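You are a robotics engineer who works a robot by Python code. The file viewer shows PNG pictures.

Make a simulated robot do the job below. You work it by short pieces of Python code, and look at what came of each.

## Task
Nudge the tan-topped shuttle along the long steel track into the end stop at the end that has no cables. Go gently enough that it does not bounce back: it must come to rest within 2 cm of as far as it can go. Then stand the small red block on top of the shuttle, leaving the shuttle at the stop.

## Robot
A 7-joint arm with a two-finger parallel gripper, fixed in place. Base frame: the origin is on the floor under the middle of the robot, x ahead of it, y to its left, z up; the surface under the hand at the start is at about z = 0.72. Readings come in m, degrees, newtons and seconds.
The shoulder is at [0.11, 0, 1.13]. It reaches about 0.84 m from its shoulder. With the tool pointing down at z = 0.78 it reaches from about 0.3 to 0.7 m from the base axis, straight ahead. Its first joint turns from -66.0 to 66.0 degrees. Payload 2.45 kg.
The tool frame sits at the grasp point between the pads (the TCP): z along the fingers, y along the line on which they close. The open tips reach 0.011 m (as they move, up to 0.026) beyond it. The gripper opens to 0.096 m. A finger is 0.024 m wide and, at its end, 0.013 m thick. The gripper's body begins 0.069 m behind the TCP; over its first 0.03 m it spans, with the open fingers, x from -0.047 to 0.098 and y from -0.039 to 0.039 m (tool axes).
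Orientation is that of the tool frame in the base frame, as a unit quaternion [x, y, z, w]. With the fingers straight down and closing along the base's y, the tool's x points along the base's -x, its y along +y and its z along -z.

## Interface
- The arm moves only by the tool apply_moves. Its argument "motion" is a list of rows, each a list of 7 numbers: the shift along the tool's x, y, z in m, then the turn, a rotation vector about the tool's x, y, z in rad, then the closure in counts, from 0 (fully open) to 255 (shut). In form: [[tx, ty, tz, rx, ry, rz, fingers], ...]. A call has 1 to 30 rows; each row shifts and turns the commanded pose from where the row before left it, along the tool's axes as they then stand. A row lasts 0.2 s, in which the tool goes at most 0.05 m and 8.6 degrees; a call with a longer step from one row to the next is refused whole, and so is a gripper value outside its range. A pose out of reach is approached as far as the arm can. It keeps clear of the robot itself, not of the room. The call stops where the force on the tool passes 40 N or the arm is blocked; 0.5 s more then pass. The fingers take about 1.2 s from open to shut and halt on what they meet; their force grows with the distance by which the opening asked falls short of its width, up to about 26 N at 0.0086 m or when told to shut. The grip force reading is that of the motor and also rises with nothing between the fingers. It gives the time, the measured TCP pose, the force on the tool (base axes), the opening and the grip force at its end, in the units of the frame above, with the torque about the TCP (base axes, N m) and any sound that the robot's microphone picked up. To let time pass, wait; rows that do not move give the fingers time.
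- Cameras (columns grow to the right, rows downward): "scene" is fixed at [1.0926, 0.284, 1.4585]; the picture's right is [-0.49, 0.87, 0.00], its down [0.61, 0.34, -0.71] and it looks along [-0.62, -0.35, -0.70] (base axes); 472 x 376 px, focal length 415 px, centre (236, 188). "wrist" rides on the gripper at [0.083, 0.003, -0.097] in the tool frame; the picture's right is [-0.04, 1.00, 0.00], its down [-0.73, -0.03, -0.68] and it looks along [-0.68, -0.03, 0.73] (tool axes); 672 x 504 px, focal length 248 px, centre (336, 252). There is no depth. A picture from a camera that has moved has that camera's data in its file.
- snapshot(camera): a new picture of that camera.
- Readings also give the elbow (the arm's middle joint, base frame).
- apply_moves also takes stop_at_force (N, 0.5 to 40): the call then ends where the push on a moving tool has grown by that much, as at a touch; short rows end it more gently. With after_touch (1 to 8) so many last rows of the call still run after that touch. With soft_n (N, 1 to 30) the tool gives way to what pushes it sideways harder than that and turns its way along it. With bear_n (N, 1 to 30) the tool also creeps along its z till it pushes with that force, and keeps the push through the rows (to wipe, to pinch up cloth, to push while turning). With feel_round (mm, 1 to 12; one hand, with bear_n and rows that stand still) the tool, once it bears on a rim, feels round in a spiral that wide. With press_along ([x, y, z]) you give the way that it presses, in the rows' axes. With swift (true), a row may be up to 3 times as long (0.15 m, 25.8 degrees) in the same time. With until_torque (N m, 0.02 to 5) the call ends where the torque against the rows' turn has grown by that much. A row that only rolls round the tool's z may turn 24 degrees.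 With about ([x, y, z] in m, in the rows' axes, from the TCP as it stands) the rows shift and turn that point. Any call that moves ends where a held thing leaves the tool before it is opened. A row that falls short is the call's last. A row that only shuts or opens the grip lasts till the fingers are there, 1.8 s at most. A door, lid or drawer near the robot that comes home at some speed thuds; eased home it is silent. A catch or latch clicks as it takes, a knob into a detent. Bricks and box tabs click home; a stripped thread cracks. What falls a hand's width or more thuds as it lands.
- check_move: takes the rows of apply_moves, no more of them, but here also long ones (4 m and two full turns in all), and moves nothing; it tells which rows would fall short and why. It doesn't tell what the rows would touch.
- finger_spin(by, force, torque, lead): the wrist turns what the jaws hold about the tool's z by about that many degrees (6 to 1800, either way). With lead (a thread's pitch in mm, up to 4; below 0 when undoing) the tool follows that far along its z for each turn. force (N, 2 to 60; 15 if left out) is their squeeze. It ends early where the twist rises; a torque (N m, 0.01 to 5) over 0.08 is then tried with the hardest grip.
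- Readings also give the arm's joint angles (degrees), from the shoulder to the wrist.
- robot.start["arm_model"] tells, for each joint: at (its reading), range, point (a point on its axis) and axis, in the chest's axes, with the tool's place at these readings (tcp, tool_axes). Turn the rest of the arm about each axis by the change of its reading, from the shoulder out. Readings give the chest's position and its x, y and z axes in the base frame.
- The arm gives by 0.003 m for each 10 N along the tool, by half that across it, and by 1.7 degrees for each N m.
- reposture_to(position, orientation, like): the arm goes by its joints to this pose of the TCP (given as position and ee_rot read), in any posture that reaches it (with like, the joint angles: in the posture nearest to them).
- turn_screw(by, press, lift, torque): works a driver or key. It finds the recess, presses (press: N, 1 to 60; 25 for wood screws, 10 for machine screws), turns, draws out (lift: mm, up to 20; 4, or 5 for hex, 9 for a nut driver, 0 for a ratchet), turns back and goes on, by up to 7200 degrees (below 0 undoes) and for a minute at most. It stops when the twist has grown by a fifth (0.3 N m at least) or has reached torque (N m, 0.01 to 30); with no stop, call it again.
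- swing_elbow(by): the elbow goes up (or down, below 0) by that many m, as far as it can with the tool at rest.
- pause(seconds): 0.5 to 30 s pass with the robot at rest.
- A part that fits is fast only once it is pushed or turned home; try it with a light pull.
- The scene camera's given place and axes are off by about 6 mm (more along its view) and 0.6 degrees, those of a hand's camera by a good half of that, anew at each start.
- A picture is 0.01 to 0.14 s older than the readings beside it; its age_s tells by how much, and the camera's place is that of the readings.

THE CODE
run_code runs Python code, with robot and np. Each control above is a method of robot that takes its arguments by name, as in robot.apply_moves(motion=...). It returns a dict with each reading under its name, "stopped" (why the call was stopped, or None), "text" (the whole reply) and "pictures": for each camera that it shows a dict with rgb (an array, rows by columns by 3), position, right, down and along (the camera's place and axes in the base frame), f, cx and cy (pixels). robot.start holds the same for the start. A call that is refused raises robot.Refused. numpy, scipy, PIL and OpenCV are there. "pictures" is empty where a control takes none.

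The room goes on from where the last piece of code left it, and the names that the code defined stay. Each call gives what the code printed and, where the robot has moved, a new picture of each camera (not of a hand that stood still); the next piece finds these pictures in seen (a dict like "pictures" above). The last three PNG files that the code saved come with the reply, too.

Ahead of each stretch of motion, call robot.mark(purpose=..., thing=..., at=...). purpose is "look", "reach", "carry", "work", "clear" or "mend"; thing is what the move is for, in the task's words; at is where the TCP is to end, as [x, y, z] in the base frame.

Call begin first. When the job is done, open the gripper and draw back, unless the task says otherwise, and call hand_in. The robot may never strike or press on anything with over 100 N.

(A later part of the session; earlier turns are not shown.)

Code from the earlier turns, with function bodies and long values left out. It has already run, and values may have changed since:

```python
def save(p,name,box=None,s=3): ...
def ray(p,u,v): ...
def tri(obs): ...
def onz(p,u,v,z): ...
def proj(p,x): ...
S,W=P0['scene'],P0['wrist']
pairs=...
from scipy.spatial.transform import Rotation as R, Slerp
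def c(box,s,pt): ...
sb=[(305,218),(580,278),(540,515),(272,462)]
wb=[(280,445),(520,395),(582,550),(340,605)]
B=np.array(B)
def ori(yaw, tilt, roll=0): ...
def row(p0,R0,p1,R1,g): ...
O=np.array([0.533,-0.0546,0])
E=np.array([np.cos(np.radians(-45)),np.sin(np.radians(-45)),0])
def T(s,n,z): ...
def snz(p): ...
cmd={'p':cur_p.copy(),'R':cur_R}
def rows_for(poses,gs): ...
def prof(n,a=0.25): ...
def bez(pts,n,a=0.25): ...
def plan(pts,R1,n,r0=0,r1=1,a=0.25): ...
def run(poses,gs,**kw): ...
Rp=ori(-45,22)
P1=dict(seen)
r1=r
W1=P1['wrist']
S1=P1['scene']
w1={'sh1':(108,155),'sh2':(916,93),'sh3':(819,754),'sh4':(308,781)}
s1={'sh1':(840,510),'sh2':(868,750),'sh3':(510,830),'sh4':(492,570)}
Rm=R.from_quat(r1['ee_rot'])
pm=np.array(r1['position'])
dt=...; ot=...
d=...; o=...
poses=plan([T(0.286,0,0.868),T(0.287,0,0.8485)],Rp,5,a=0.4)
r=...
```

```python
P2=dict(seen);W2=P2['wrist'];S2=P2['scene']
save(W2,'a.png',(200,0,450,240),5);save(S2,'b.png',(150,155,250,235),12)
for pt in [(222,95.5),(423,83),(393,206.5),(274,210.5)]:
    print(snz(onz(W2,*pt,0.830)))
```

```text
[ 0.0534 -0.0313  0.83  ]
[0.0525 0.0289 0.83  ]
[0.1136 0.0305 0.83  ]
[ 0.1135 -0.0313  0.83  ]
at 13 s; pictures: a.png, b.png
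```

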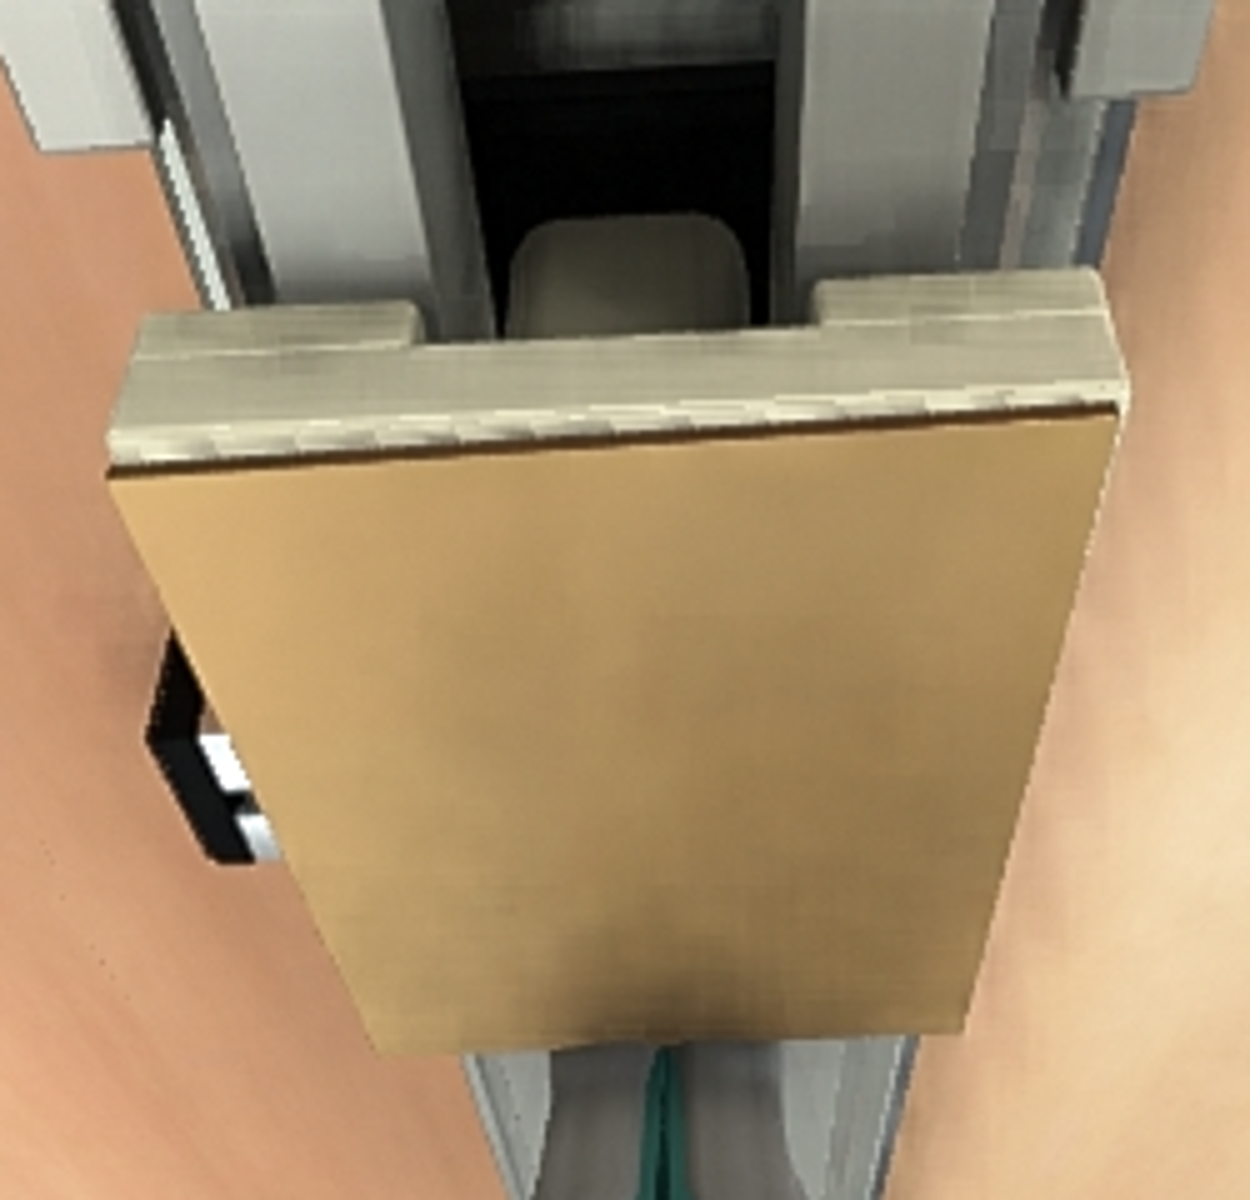

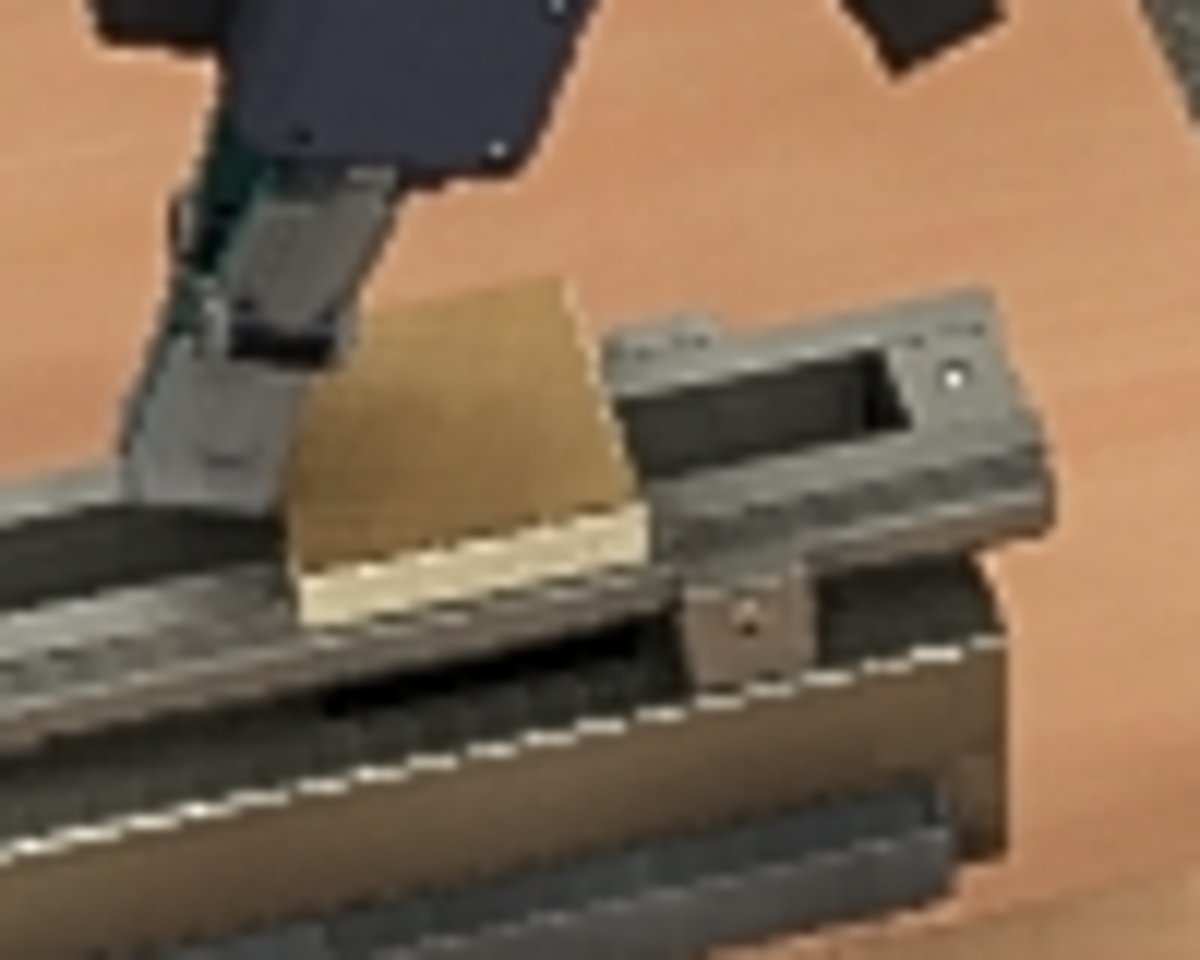

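```python
steps=[0.002,0.003]+[0.004]*7+[0.003,0.002]+[0.0015]*19
ss=0.117-np.cumsum(steps)
u=np.clip(np.cumsum(steps)/0.038,0,1)
poses=[(T(s,0,0.8485-0.0008*k),ori(-45,22-7*k)) for s,k in zip(ss,u)]
ck=robot.check_move(motion=rows_for(poses,[255]*30))['text'];print(ck,ss[-1])
if 'every row' in ck:
    robot.mark(purpose='work',thing='tan-topped shuttle',at=[float(v) for v in T(0.066,0,0.8477)])
    r=run(poses,255,stop_at_force=3)
```

```text
every row is in reach 0.050499999999999975
t: 18.8
position: [0.5776, -0.0996, 0.8481]
ee_rot: [0.378, 0.916, -0.048, 0.122]
wrist_force: [-0.1, -0.8, -0.1]
moment: [0.02, -0.02, 0.04]
finger_gap: 0.0
gripper_force: 21.6
joint angles: [-3.2, 52.8, -14.8, 101.0, 8.5, 15.5, 32.1]
elbow: [0.3818, 0.0086, 1.3021]
joints allow a turn about the tool's z of: [190.0, -270.0]
chest position: [0.11, 0.0005, 1.1312]
chest axes: [[1.0, 0.0, 0.0], [0.0, 1.0, 0.0], [0.0, 0.0, 1.0]]
stopped in row 25: the force on the tool changed by as much as was asked; the commanded pose now lies on the row's line, as far along as the tool got
snz [ 0.0634 -0.0003  0.8481] err [0. 0. 0.] [0. 0. 0.]
at 19 s; pictures: scene, wrist
```

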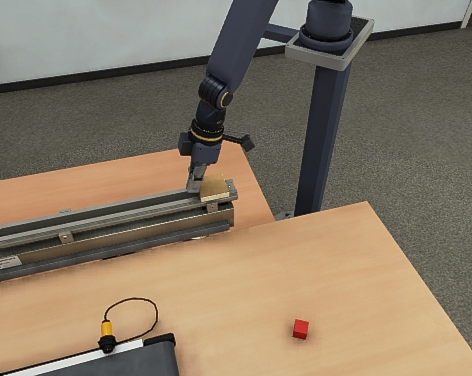

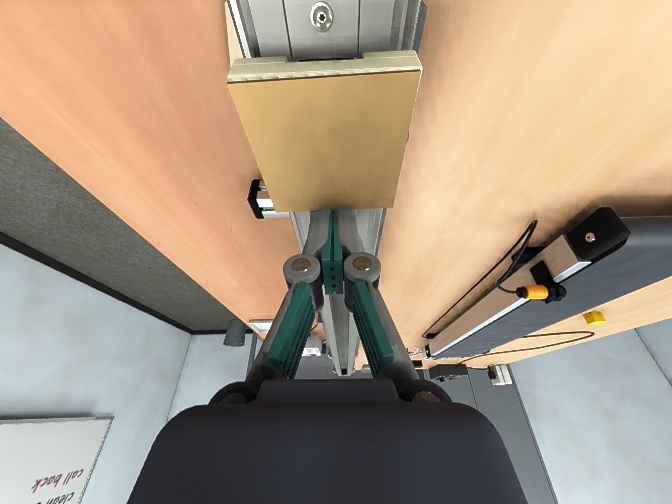

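```python
P3=dict(seen);W3=P3['wrist'];S3=P3['scene'];r3=r
save(W3,'a.png',(200,0,450,240),5);save(S3,'b.png',(165,150,255,230),12)
SH=[onz(W3,*pt,0.830) for pt in [(227.5,83),(420.5,70),(394,207.5),(275,211.5)]]
for x in SH: print(snz(x))
print('centre',np.mean(SH,0),'screw',snz(onz(W3,322,16,0.8145)))
```

```text
[-0.004  -0.0319  0.83  ]
[-0.005   0.0297  0.83  ]
[0.0581 0.0315 0.83  ]
[ 0.0579 -0.0318  0.83  ]
centre [ 0.5515 -0.074   0.83  ] screw [-0.015  -0.0007  0.8145]
at 19 s; pictures: a.png, b.png
```

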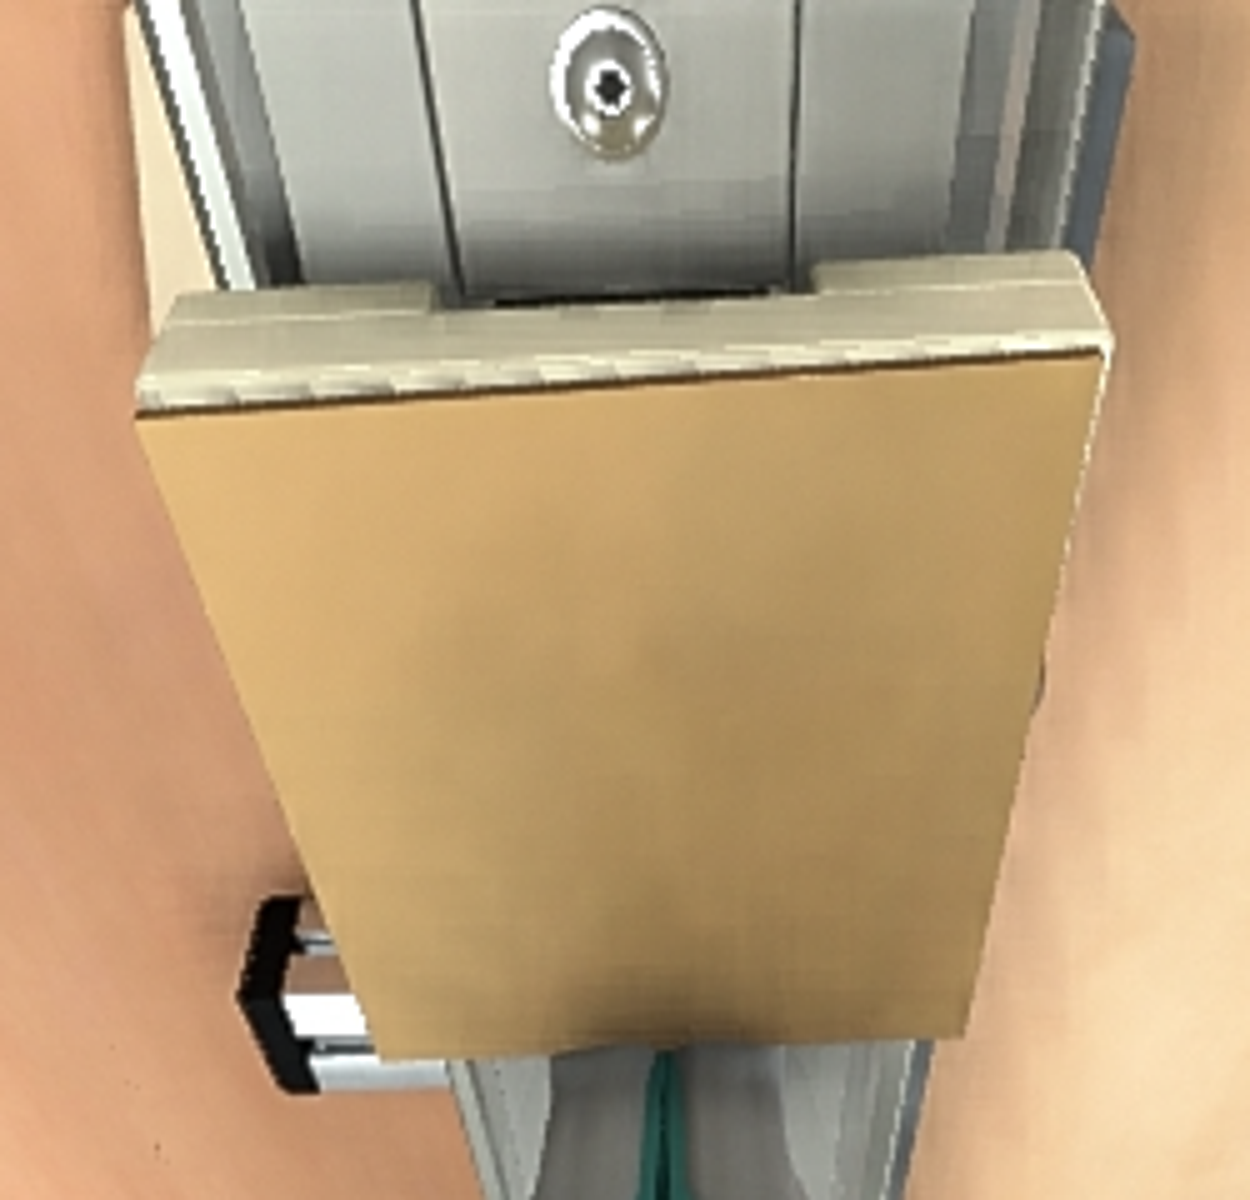

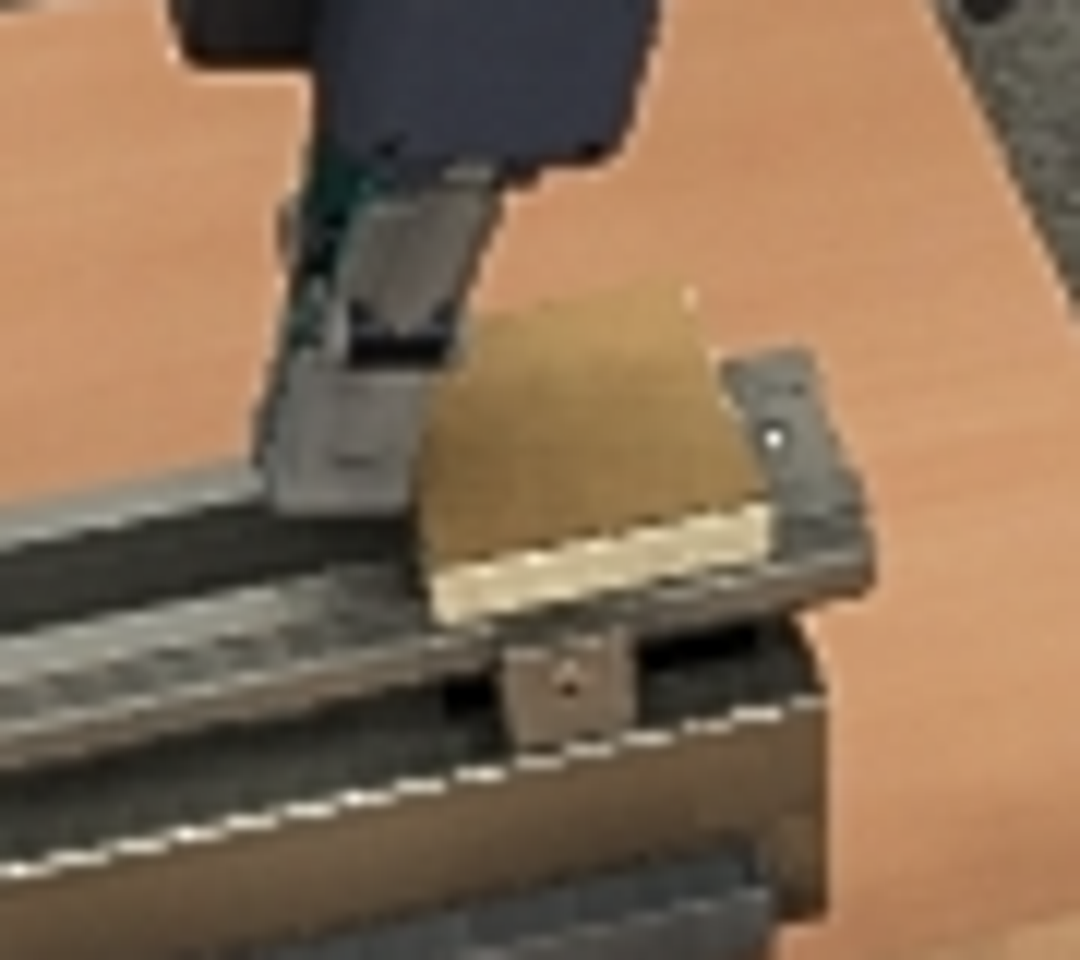

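```python
Rg=ori(14.7,15);zt=Rg.apply([0,0,1])
G=np.array([0.7158,0.2134,0.757]);preG=G-0.06*zt
Rc=cmd['R']
lift=[(T(0.066,0,0.849),Rc),(T(0.070,0,0.855),Rc),(T(0.073,0.001,0.870),Rc),(T(0.073,0.006,0.893),Rc)]
keep=dict(cmd);cmd['p']=lift[-1][0]
# continue without a halt: start at speed, ease out
pts=np.array([lift[-1][0],lift[-1][0]+np.array([0.02,0.03,0.05]),preG-0.10*zt+np.array([0,-0.02,0]),preG])
from math import comb
t=np.linspace(0,1,400);C=sum(comb(3,i)*((1-t)**(3-i)*t**i)[:,None]*pts[i] for i in range(4))
L=np.r_[0,np.cumsum(np.linalg.norm(np.diff(C,axis=0),axis=1))]
v=np.array([0.7,0.9,1,1,1,1,1,1,0.9,0.7,0.45,0.2]);u=np.cumsum(v)/v.sum()
sl=Slerp([0,1],R.concatenate([Rc,Rg]))
go=[(np.array([np.interp(x*L[-1],L,C[:,k]) for k in range(3)]),sl(float(min(1,x/0.95)))) for x in u]
cmd.update(keep)
poses=lift+go;gs=[255]*4+[230,200,170,140,110,90]+[90]*6
rows=rows_for(poses,gs)
print(np.max(np.linalg.norm(np.array(rows)[:,:3],axis=1)),np.degrees(np.max(np.linalg.norm(np.array(rows)[:,3:6],axis=1))))
ck=robot.check_move(motion=rows_for(poses+[(G,Rg)],gs+[90]))['text'];print(ck)
if 'every row' in ck:
    robot.mark(purpose='reach',thing='small red block',at=[float(v) for v in G])
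    r=run(poses,gs)
```

```text
0.03754583107555913 6.360288106064969
every row is in reach
t: 22.3
position: [0.7013, 0.2105, 0.8128]
ee_rot: [-0.124, 0.984, 0.016, 0.127]
wrist_force: [0.6, -0.4, 0.0]
moment: [-0.02, 0.0, -0.03]
finger_gap: 0.0623
gripper_force: 0.0
joint angles: [-19.6, 76.2, 1.3, 51.1, -4.2, 38.1, 8.2]
elbow: [0.4106, 0.1081, 1.1785]
joints allow a turn about the tool's z of: [190.0, -200.0]
chest position: [0.11, 0.0005, 1.1312]
chest axes: [[1.0, 0.0, 0.0], [0.0, 1.0, 0.0], [0.0, 0.0, 1.0]]
snz [-0.0684  0.3065  0.8128] err [ 0.0005  0.001  -0.0022] [0.0864 0.2916 0.3241]
at 22 s; pictures: scene, wrist
```

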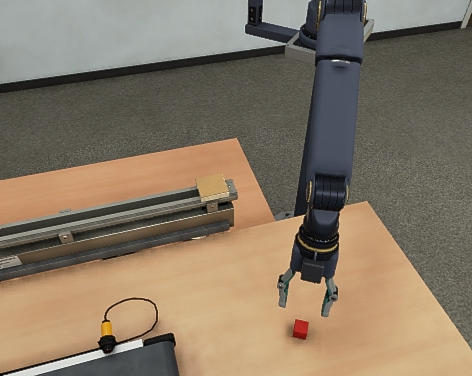

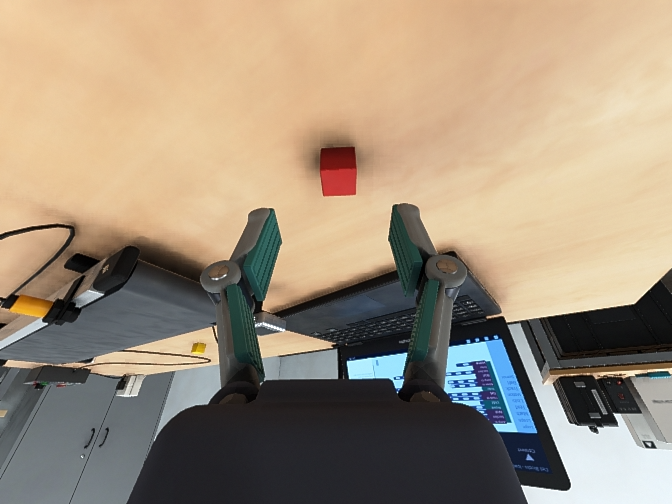

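```python
P4=dict(seen);W4=P4['wrist'];S4=P4['scene']
save(W4,'a.png',(305,135,375,205),12);save(S4,'b.png',(165,150,255,230),12)
for x in B: print((proj(W4,x)-[305,135])*12)
```

```text
[138.0282 431.7838]
[588.9663 416.2324]
[577.4139 718.7341]
[177.5536 742.5055]
at 22 s; pictures: a.png, b.png
```

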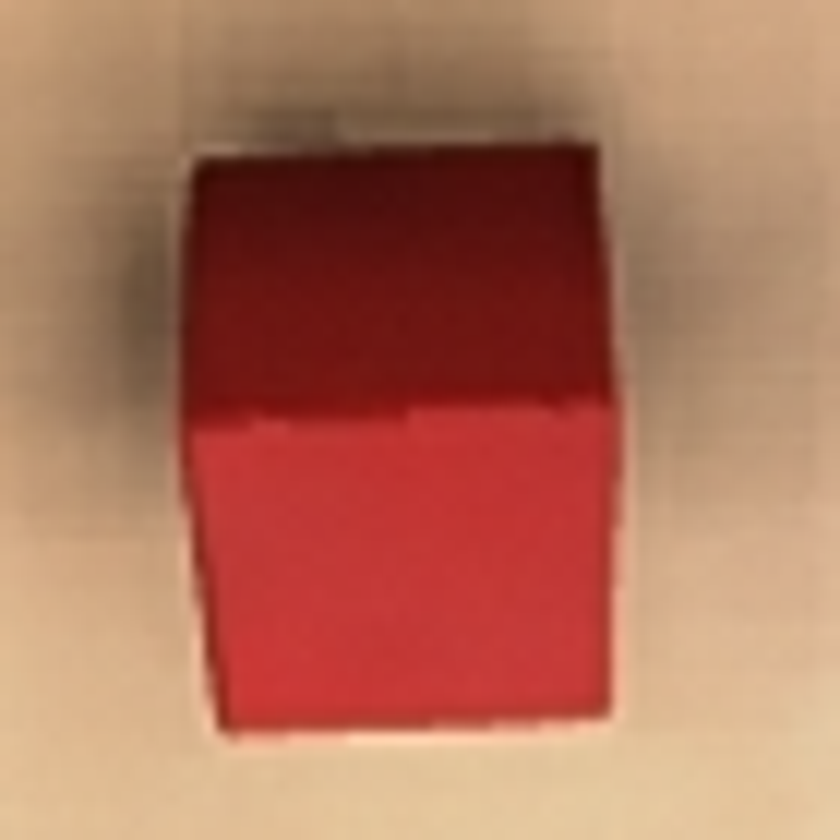

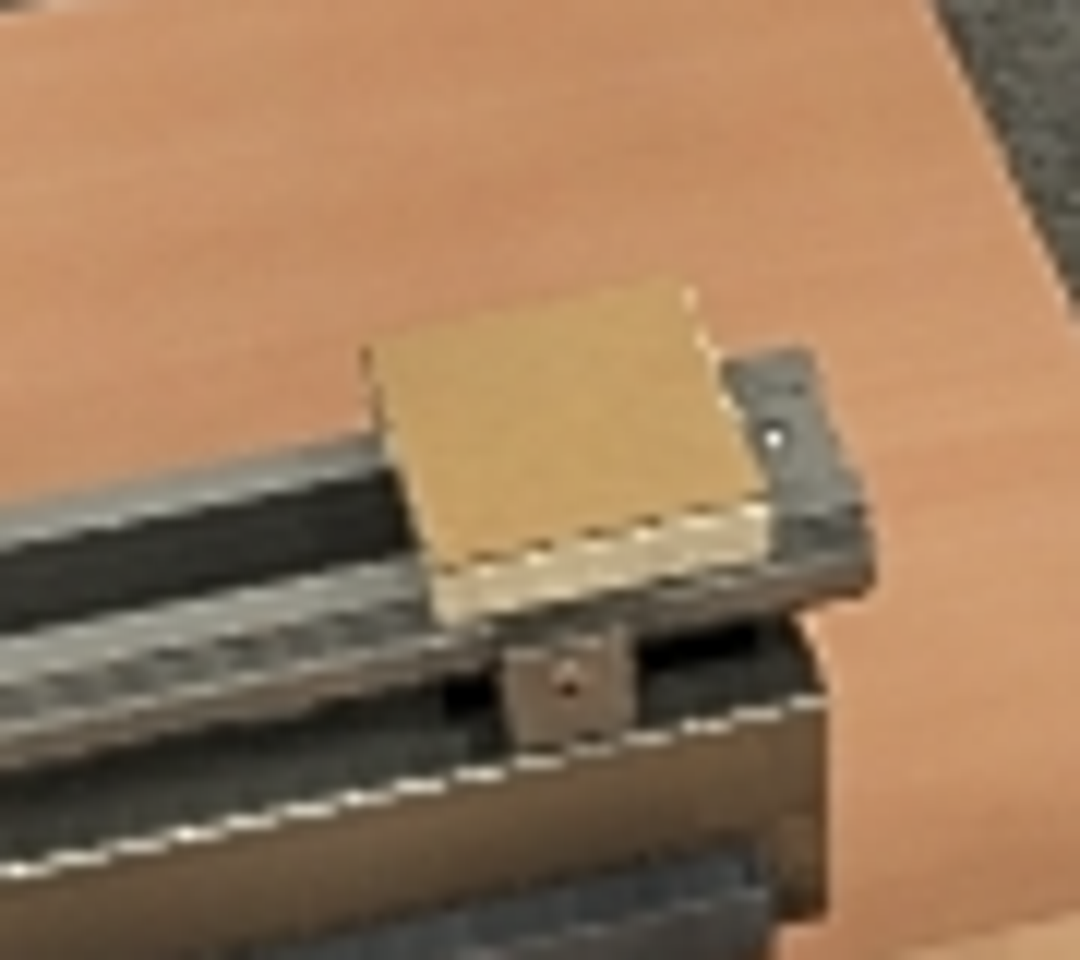

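```python
from scipy.optimize import least_squares
w4=[(183,423),(620,402),(611,718),(220,738),(195,158),(598,144)]
def cube(q):
    x,y,z,yaw,a,h=q;Rz=R.from_euler('z',yaw,degrees=True)
    loc=np.array([[-1,-1,0],[-1,1,0],[1,1,0],[1,-1,0]])*a/2
    top=Rz.apply(loc)+[x,y,z];return np.vstack([top,top-[0,0,h]])
def res(q):
    Cc=cube(q);o=[]
    for i,pt in enumerate(w4): o+=list(proj(W4,Cc[i])-c((305,135),12,pt))
    for i,pt in enumerate(wb+[(280,285),(505,235)]): o+=list(0.5*(proj(W,Cc[i])-c((320,238),20,pt)))
    for i,pt in zip([0,1,2,3,7,6],sb+[(245,572),(515,638)]): o+=list(0.25*(proj(S,Cc[i])-c((280,308),20,pt)))
    return o
f=least_squares(res,[0.72,0.2145,0.749,15,0.025,0.025],x_scale=[.001,.001,.001,1,.001,.001]);print(f.x,np.round(f.fun,2))
```

```text
[ 0.7189  0.2165  0.7496 14.7503  0.024   0.0233] [ 0.05 -0.19 -0.07  0.05 -0.19  0.33  0.07 -0.1  -0.15  0.19 -0.02 -0.14
 -0.11 -0.14 -0.24 -0.17 -0.2   0.05  0.15 -0.12 -0.08 -0.15 -0.03 -0.18
  0.71  0.11  0.54  0.12  0.62  0.18  0.64  0.06  0.66  0.16  0.54  0.12]
at 22 s; pictures: none, as the robot has not moved
```

```python
G=np.array([0.7143,0.2147,0.7590])
robot.mark(purpose='reach',thing='small red block',at=[float(v) for v in G])
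poses=plan([G],Rg,6,a=0.4)
r=run(poses+[(G,Rg)],[90,100,110,120,125,125,255]);rg=r
```

```text
t: 24.9
position: [0.715, 0.2165, 0.7574]
ee_rot: [-0.124, 0.984, 0.016, 0.126]
wrist_force: [-0.2, -0.7, 1.3]
moment: [-0.04, 0.01, -0.02]
finger_gap: 0.0246
gripper_force: 26.1
joint angles: [-19.8, 89.6, 1.5, 33.1, -4.1, 42.8, 7.8]
elbow: [0.4141, 0.1086, 1.1024]
joints allow a turn about the tool's z of: [180.0, -190.0]
chest position: [0.11, 0.0005, 1.1312]
chest axes: [[1.0, 0.0, 0.0], [0.0, 1.0, 0.0], [0.0, 0.0, 1.0]]
snz [-0.063   0.3204  0.7574] err [ 0.0007  0.0018 -0.0016] [0.0719 0.4043 0.326 ]
at 25 s; pictures: scene, wrist
```

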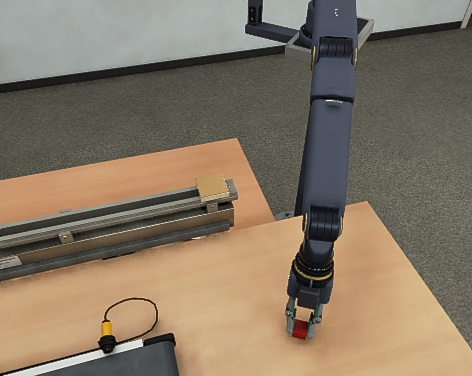

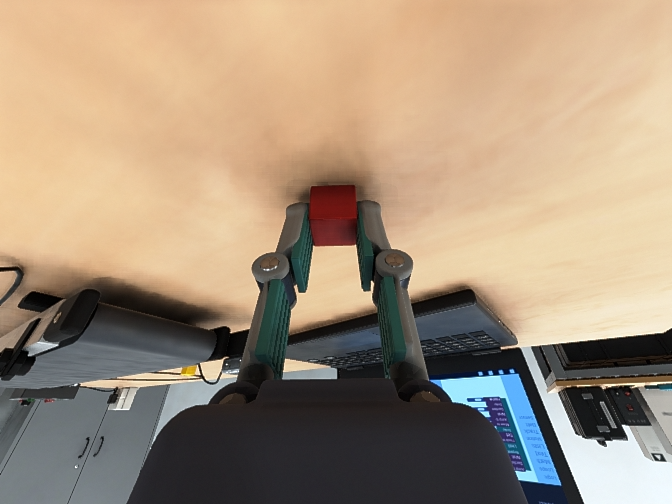

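```python
P5=dict(seen)
Rpl=ori(-10,15)
off=R.from_euler('z',-24.7,degrees=True).apply(np.array([0.7150-0.7189,0.2165-0.2167,0]))
PL=np.array([0.552,-0.0745,0.8305+0.0324])+off;print(PL)
up=PL+[0,0,0.016]
poses=plan([cmd['p']+np.array([-0.015,-0.005,0.15]),up+np.array([0.01,0.03,0.10]),up],Rpl,15,0.1,0.9,a=0.3)
rows=rows_for(poses,[255]*15)
print(np.max(np.linalg.norm(np.array(rows)[:,:3],axis=1)));print(np.array([snz(p) for p,_ in poses]))
ck=robot.check_move(motion=rows)['text'];print(ck)
if 'every row' in ck:
    robot.mark(purpose='carry',thing='small red block',at=[float(v) for v in PL])
    r=run(poses,255)
```

```text
[ 0.5484 -0.0731  0.8629]
0.04069112622153682
[[-0.0624  0.3181  0.7635]
 [-0.0627  0.3156  0.7769]
 [-0.0621  0.3084  0.7983]
 [-0.0595  0.2928  0.8257]
 [-0.0538  0.2667  0.8549]
 [-0.0461  0.2351  0.8792]
 [-0.0371  0.2003  0.8984]
 [-0.0271  0.1635  0.9127]
 [-0.0164  0.1254  0.922 ]
 [-0.0051  0.0865  0.9256]
 [ 0.0063  0.0489  0.9216]
 [ 0.0152  0.0211  0.9099]
 [ 0.0208  0.0054  0.8949]
 [ 0.0233 -0.0008  0.8831]
 [ 0.0239 -0.0022  0.8789]]
every row is in reach
t: 28.3
position: [0.5498, -0.072, 0.8773]
ee_rot: [0.088, 0.988, -0.012, 0.128]
wrist_force: [1.3, 0.9, -0.3]
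moment: [-0.02, 0.01, 0.0]
finger_gap: 0.0246
gripper_force: 25.6
joint angles: [8.9, 43.2, -0.3, 112.5, -0.9, 9.5, 1.9]
elbow: [0.3501, -0.0393, 1.3452]
joints allow a turn about the tool's z of: [230.0, -240.0]
chest position: [0.11, 0.0005, 1.1312]
chest axes: [[1.0, 0.0, 0.0], [0.0, 1.0, 0.0], [0.0, 0.0, 1.0]]
snz [ 0.0242 -0.0004  0.8773] err [ 0.0014  0.0011 -0.0016] [0.1139 0.2304 0.1647]
at 28 s; pictures: scene, wrist
```

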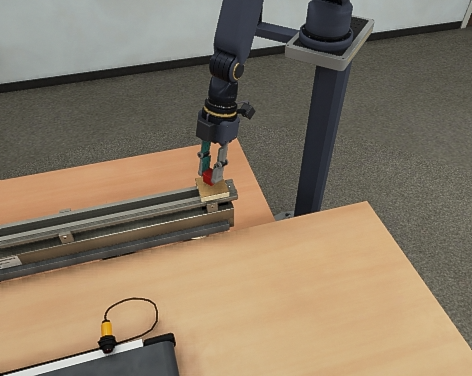

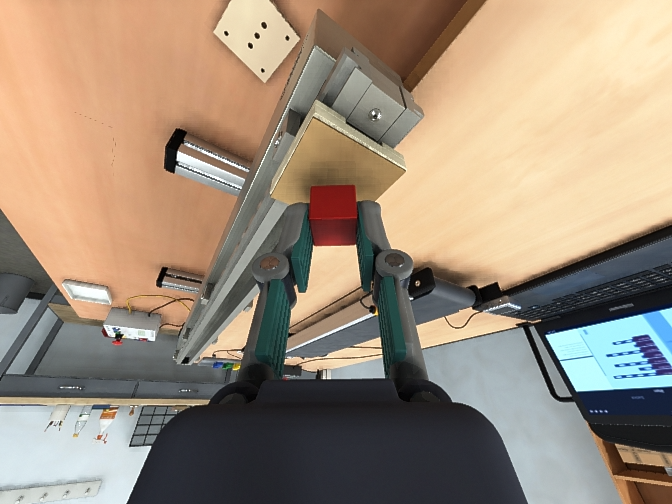

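```python
P6=dict(seen)
for pt in [(314,117),(406,170),(270.5,195)]: print(snz(onz(P6['wrist'],*pt,0.8305)))
steps=[0.003,0.004,0.003]+[0.001]*12
p0=cmd['p'].copy()
poses=[(p0+np.array([-0.0008,-0.0008,0])*min(1,d/0.01)-[0,0,d],Rpl) for d in np.cumsum(steps)]
robot.mark(purpose='carry',thing='small red block',at=[float(v) for v in PL])
r=run(poses,255,stop_at_force=2.5)
```

```text
[-0.0023 -0.0311  0.8305]
[-0.0035  0.0297  0.8305]
[ 0.058  -0.0309  0.8305]
t: 30.4
position: [0.5466, -0.0729, 0.8655]
ee_rot: [0.088, 0.988, -0.012, 0.129]
wrist_force: [-1.7, -0.1, 1.1]
moment: [-0.04, 0.0, 0.02]
finger_gap: 0.0246
gripper_force: 25.7
joint angles: [9.0, 44.9, -0.3, 112.5, -0.9, 7.8, 1.9]
elbow: [0.3502, -0.0409, 1.3406]
joints allow a turn about the tool's z of: [240.0, -240.0]
chest position: [0.11, 0.0005, 1.1312]
chest axes: [[1.0, 0.0, 0.0], [0.0, 1.0, 0.0], [0.0, 0.0, 1.0]]
stopped in row 8: the force on the tool changed by as much as was asked; the commanded pose now lies on the row's line, as far along as the tool got
snz [ 0.0226 -0.0033  0.8655] err [0. 0. 0.] [0. 0. 0.]
at 30 s; pictures: scene, wrist
```

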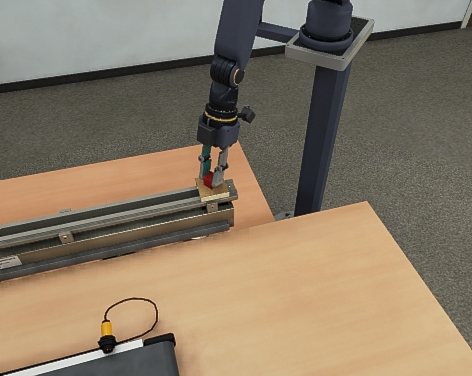

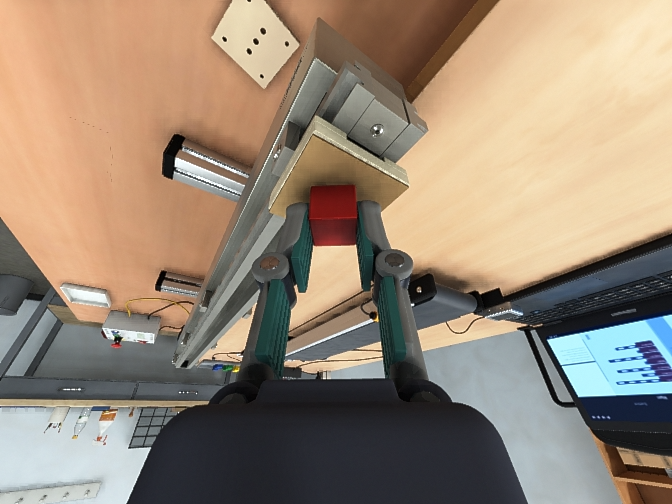

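```python
P7=dict(seen)
q=robot.pause(seconds=0.6);print(q['wrist_force'],q['moment'],q['position'])
save(P7['wrist'],'a.png',(255,100,425,260),7);save(P7['scene'],'b.png',(180,155,250,215),14)
W7=P7['wrist']
for a,b in zip([(227.5,83),(420.5,70),(275,211.5)],[(314,117),(406,170),(270.5,195)]):
    x,e=tri([(W3,*a),(P6['wrist'],*b)]);print(snz(x),e)
```

```text
[-0.8, -1.1, 1.6] [0.0, -0.02, -0.03] [0.5466, -0.0729, 0.8655]
[-0.0039 -0.0314  0.8319] [0.0007844443938302105, 0.0007844443938302841]
[-0.0046  0.0293  0.831 ] [0.0007683674572686604, 0.0007683674572685973]
[ 0.0566 -0.0312  0.8315] [0.0002683741919164921, 0.00026837419191646914]
at 31 s; pictures: scene, wrist, a.png, b.png
```

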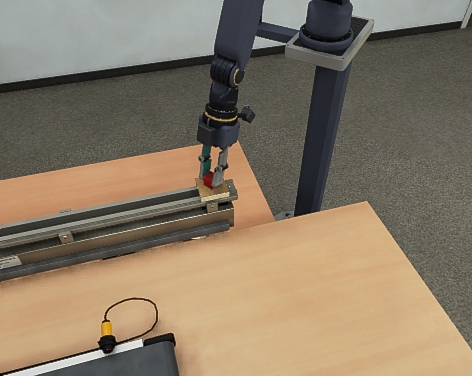

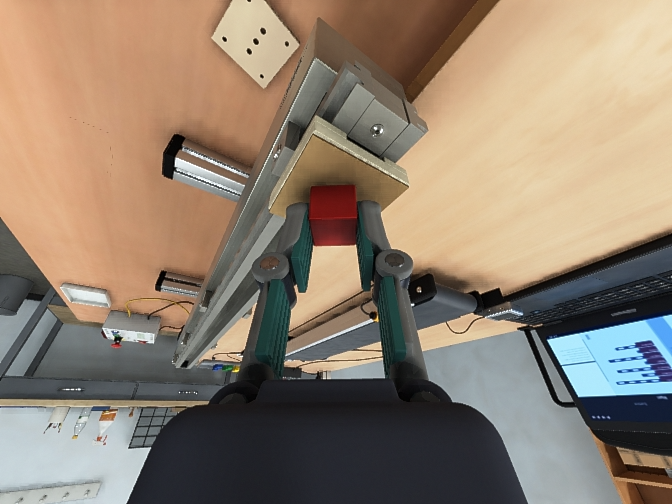

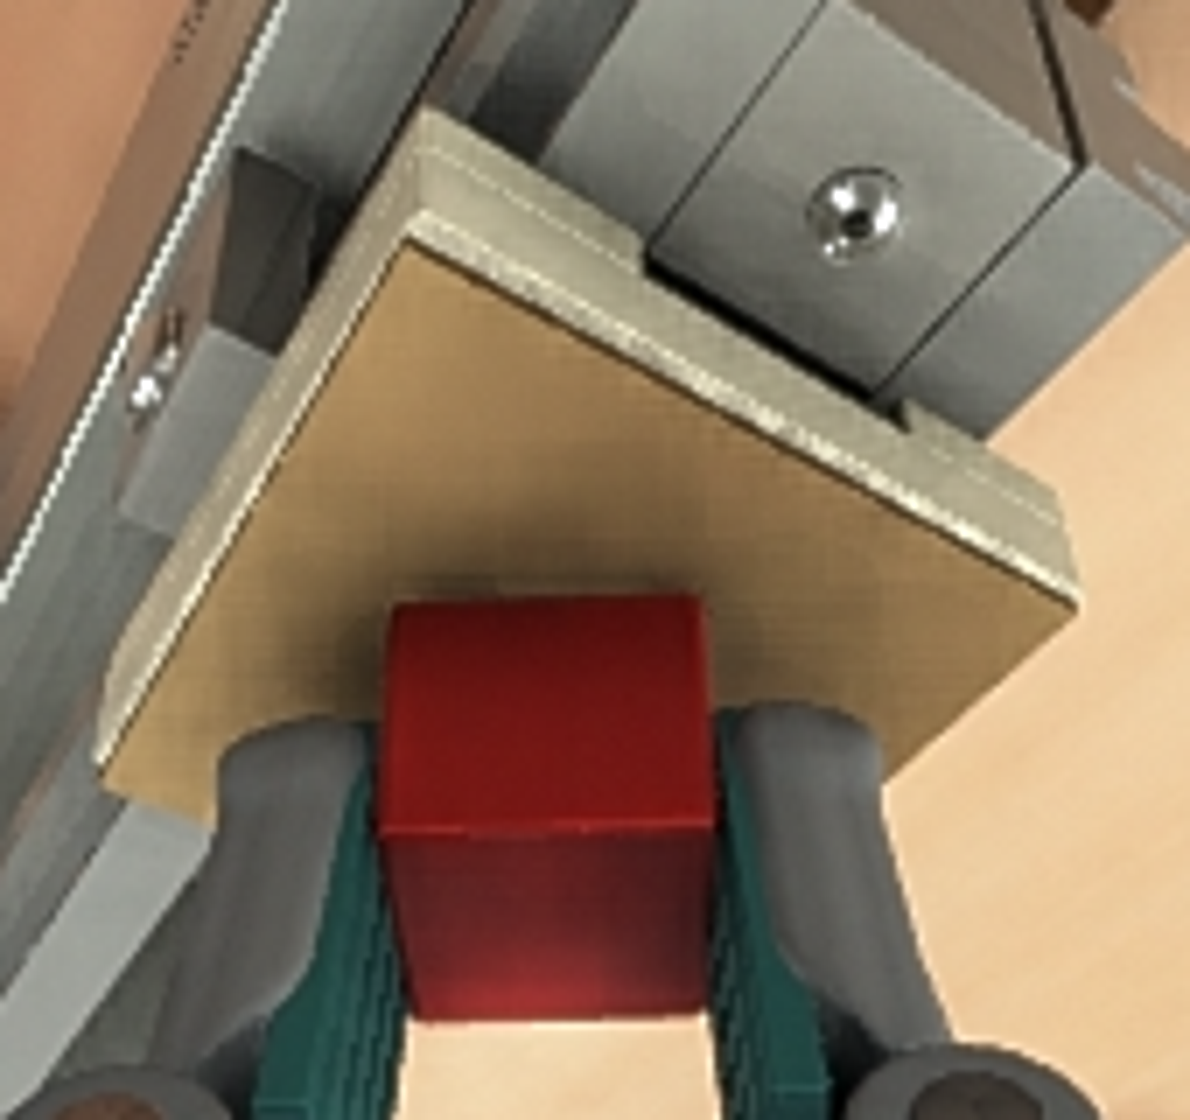

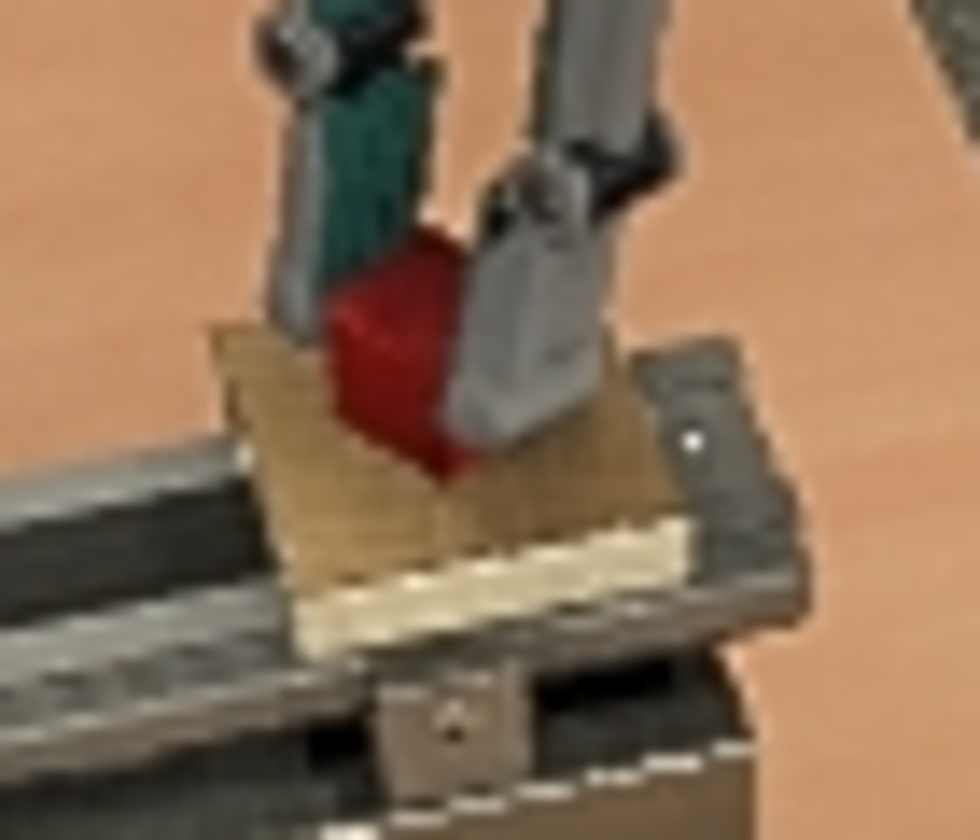

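```python
p0=cmd['p'].copy();R0=cmd['R']
end=p0+np.array([-0.025,0.005,0.125])
robot.mark(purpose='clear',thing='small red block',at=[float(v) for v in end])
poses=[(p0,R0)]+plan([p0+[0,0,0.06],end],R0,7,a=0.4)
r=run(poses,[110,100,70,35,0,0,0,0])
```

```text
t: 33.7
position: [0.5228, -0.0669, 0.9901]
ee_rot: [0.087, 0.988, -0.012, 0.13]
wrist_force: [-0.5, -0.5, 0.5]
moment: [0.0, -0.01, -0.01]
finger_gap: 0.0962
gripper_force: 0.1
joint angles: [8.8, 23.5, -0.2, 117.9, -0.8, 23.6, 1.9]
elbow: [0.2608, -0.0262, 1.4177]
joints allow a turn about the tool's z of: [230.0, -230.0]
chest position: [0.11, 0.0005, 1.1312]
chest axes: [[1.0, 0.0, 0.0], [0.0, 1.0, 0.0], [0.0, 0.0, 1.0]]
snz [ 0.0015 -0.0159  0.9901] err [ 0.0012  0.001  -0.0004] [-0.0248 -0.1145 -0.1118]
at 34 s; pictures: scene, wrist
```

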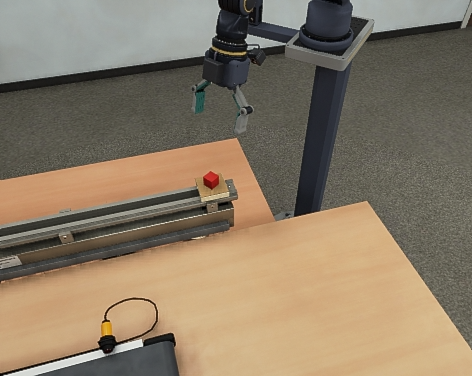

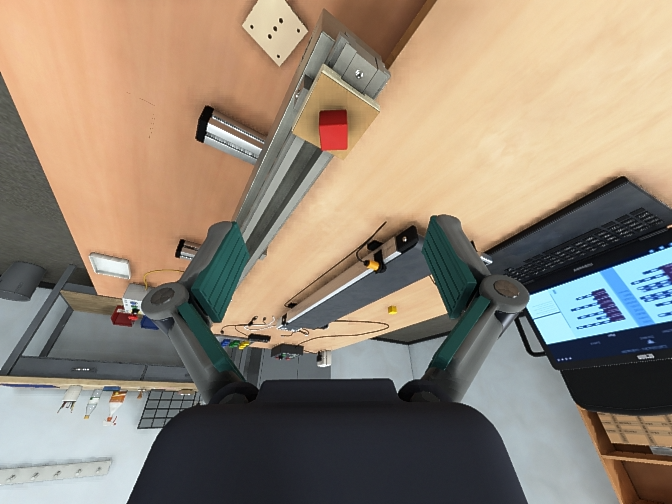

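```python
P8=dict(seen)
save(P8['wrist'],'a.png',(280,25,400,170),8);save(P8['scene'],'b.png',(165,150,255,230),12)
for pt in [(323,70),(379.5,110),(291.5,131)]: print(snz(onz(P8['wrist'],*pt,0.8315)))
print('screw',snz(onz(P8['wrist'],359,74,0.8155)))
```

```text
[-0.0038 -0.0309  0.8315]
[-0.0041  0.0288  0.8315]
[ 0.0578 -0.0309  0.8315]
screw [-0.0125  0.0001  0.8155]
at 34 s; pictures: a.png, b.png
```

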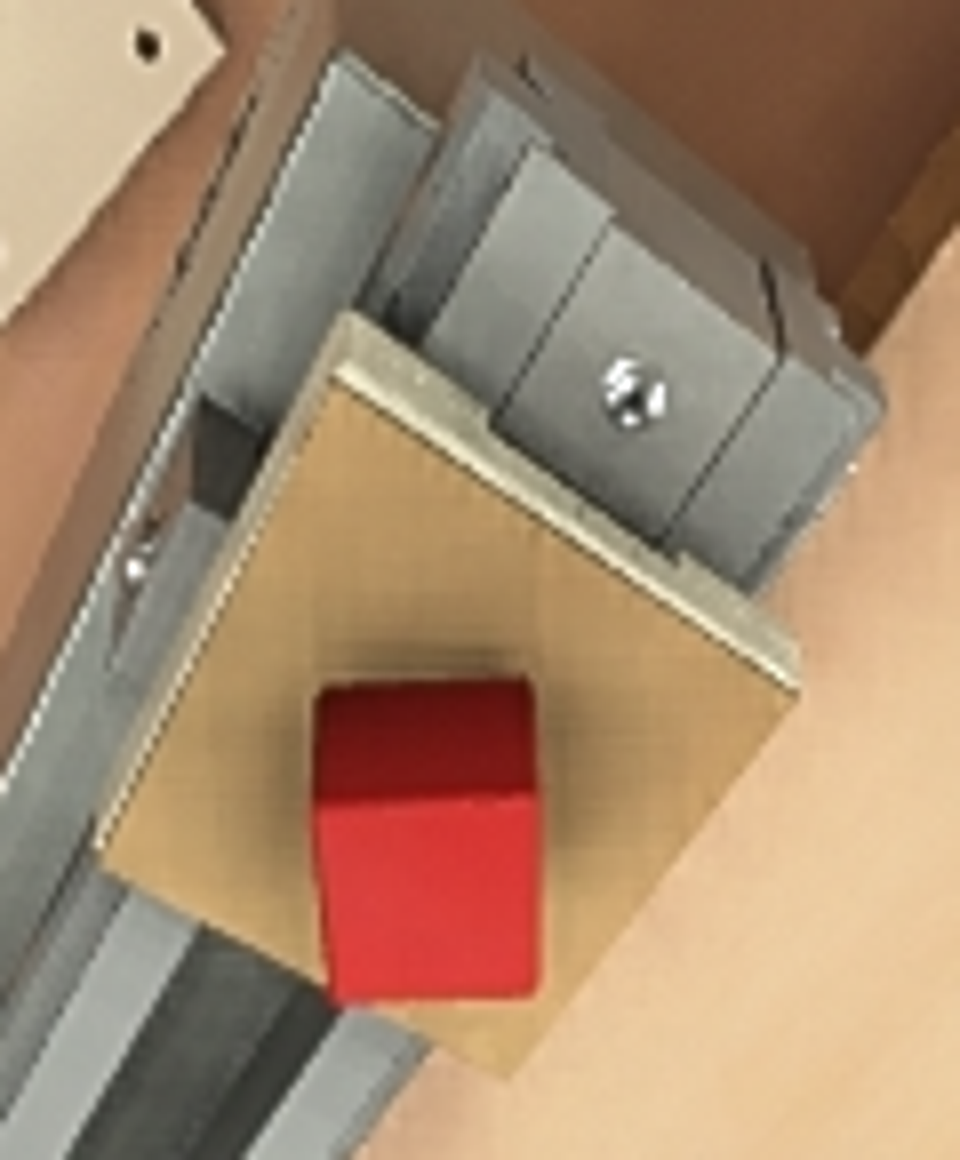

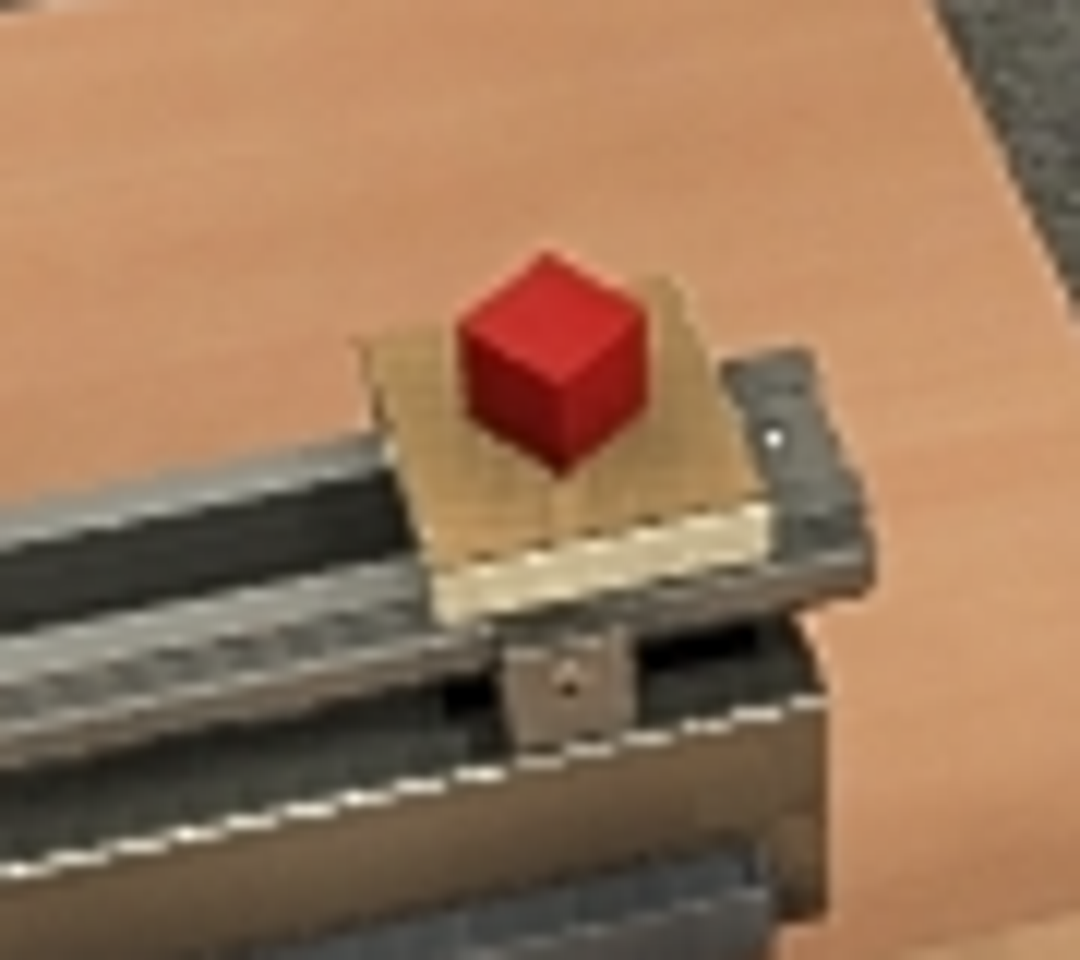

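Request:
hand_in()

```text
Handed in.
```

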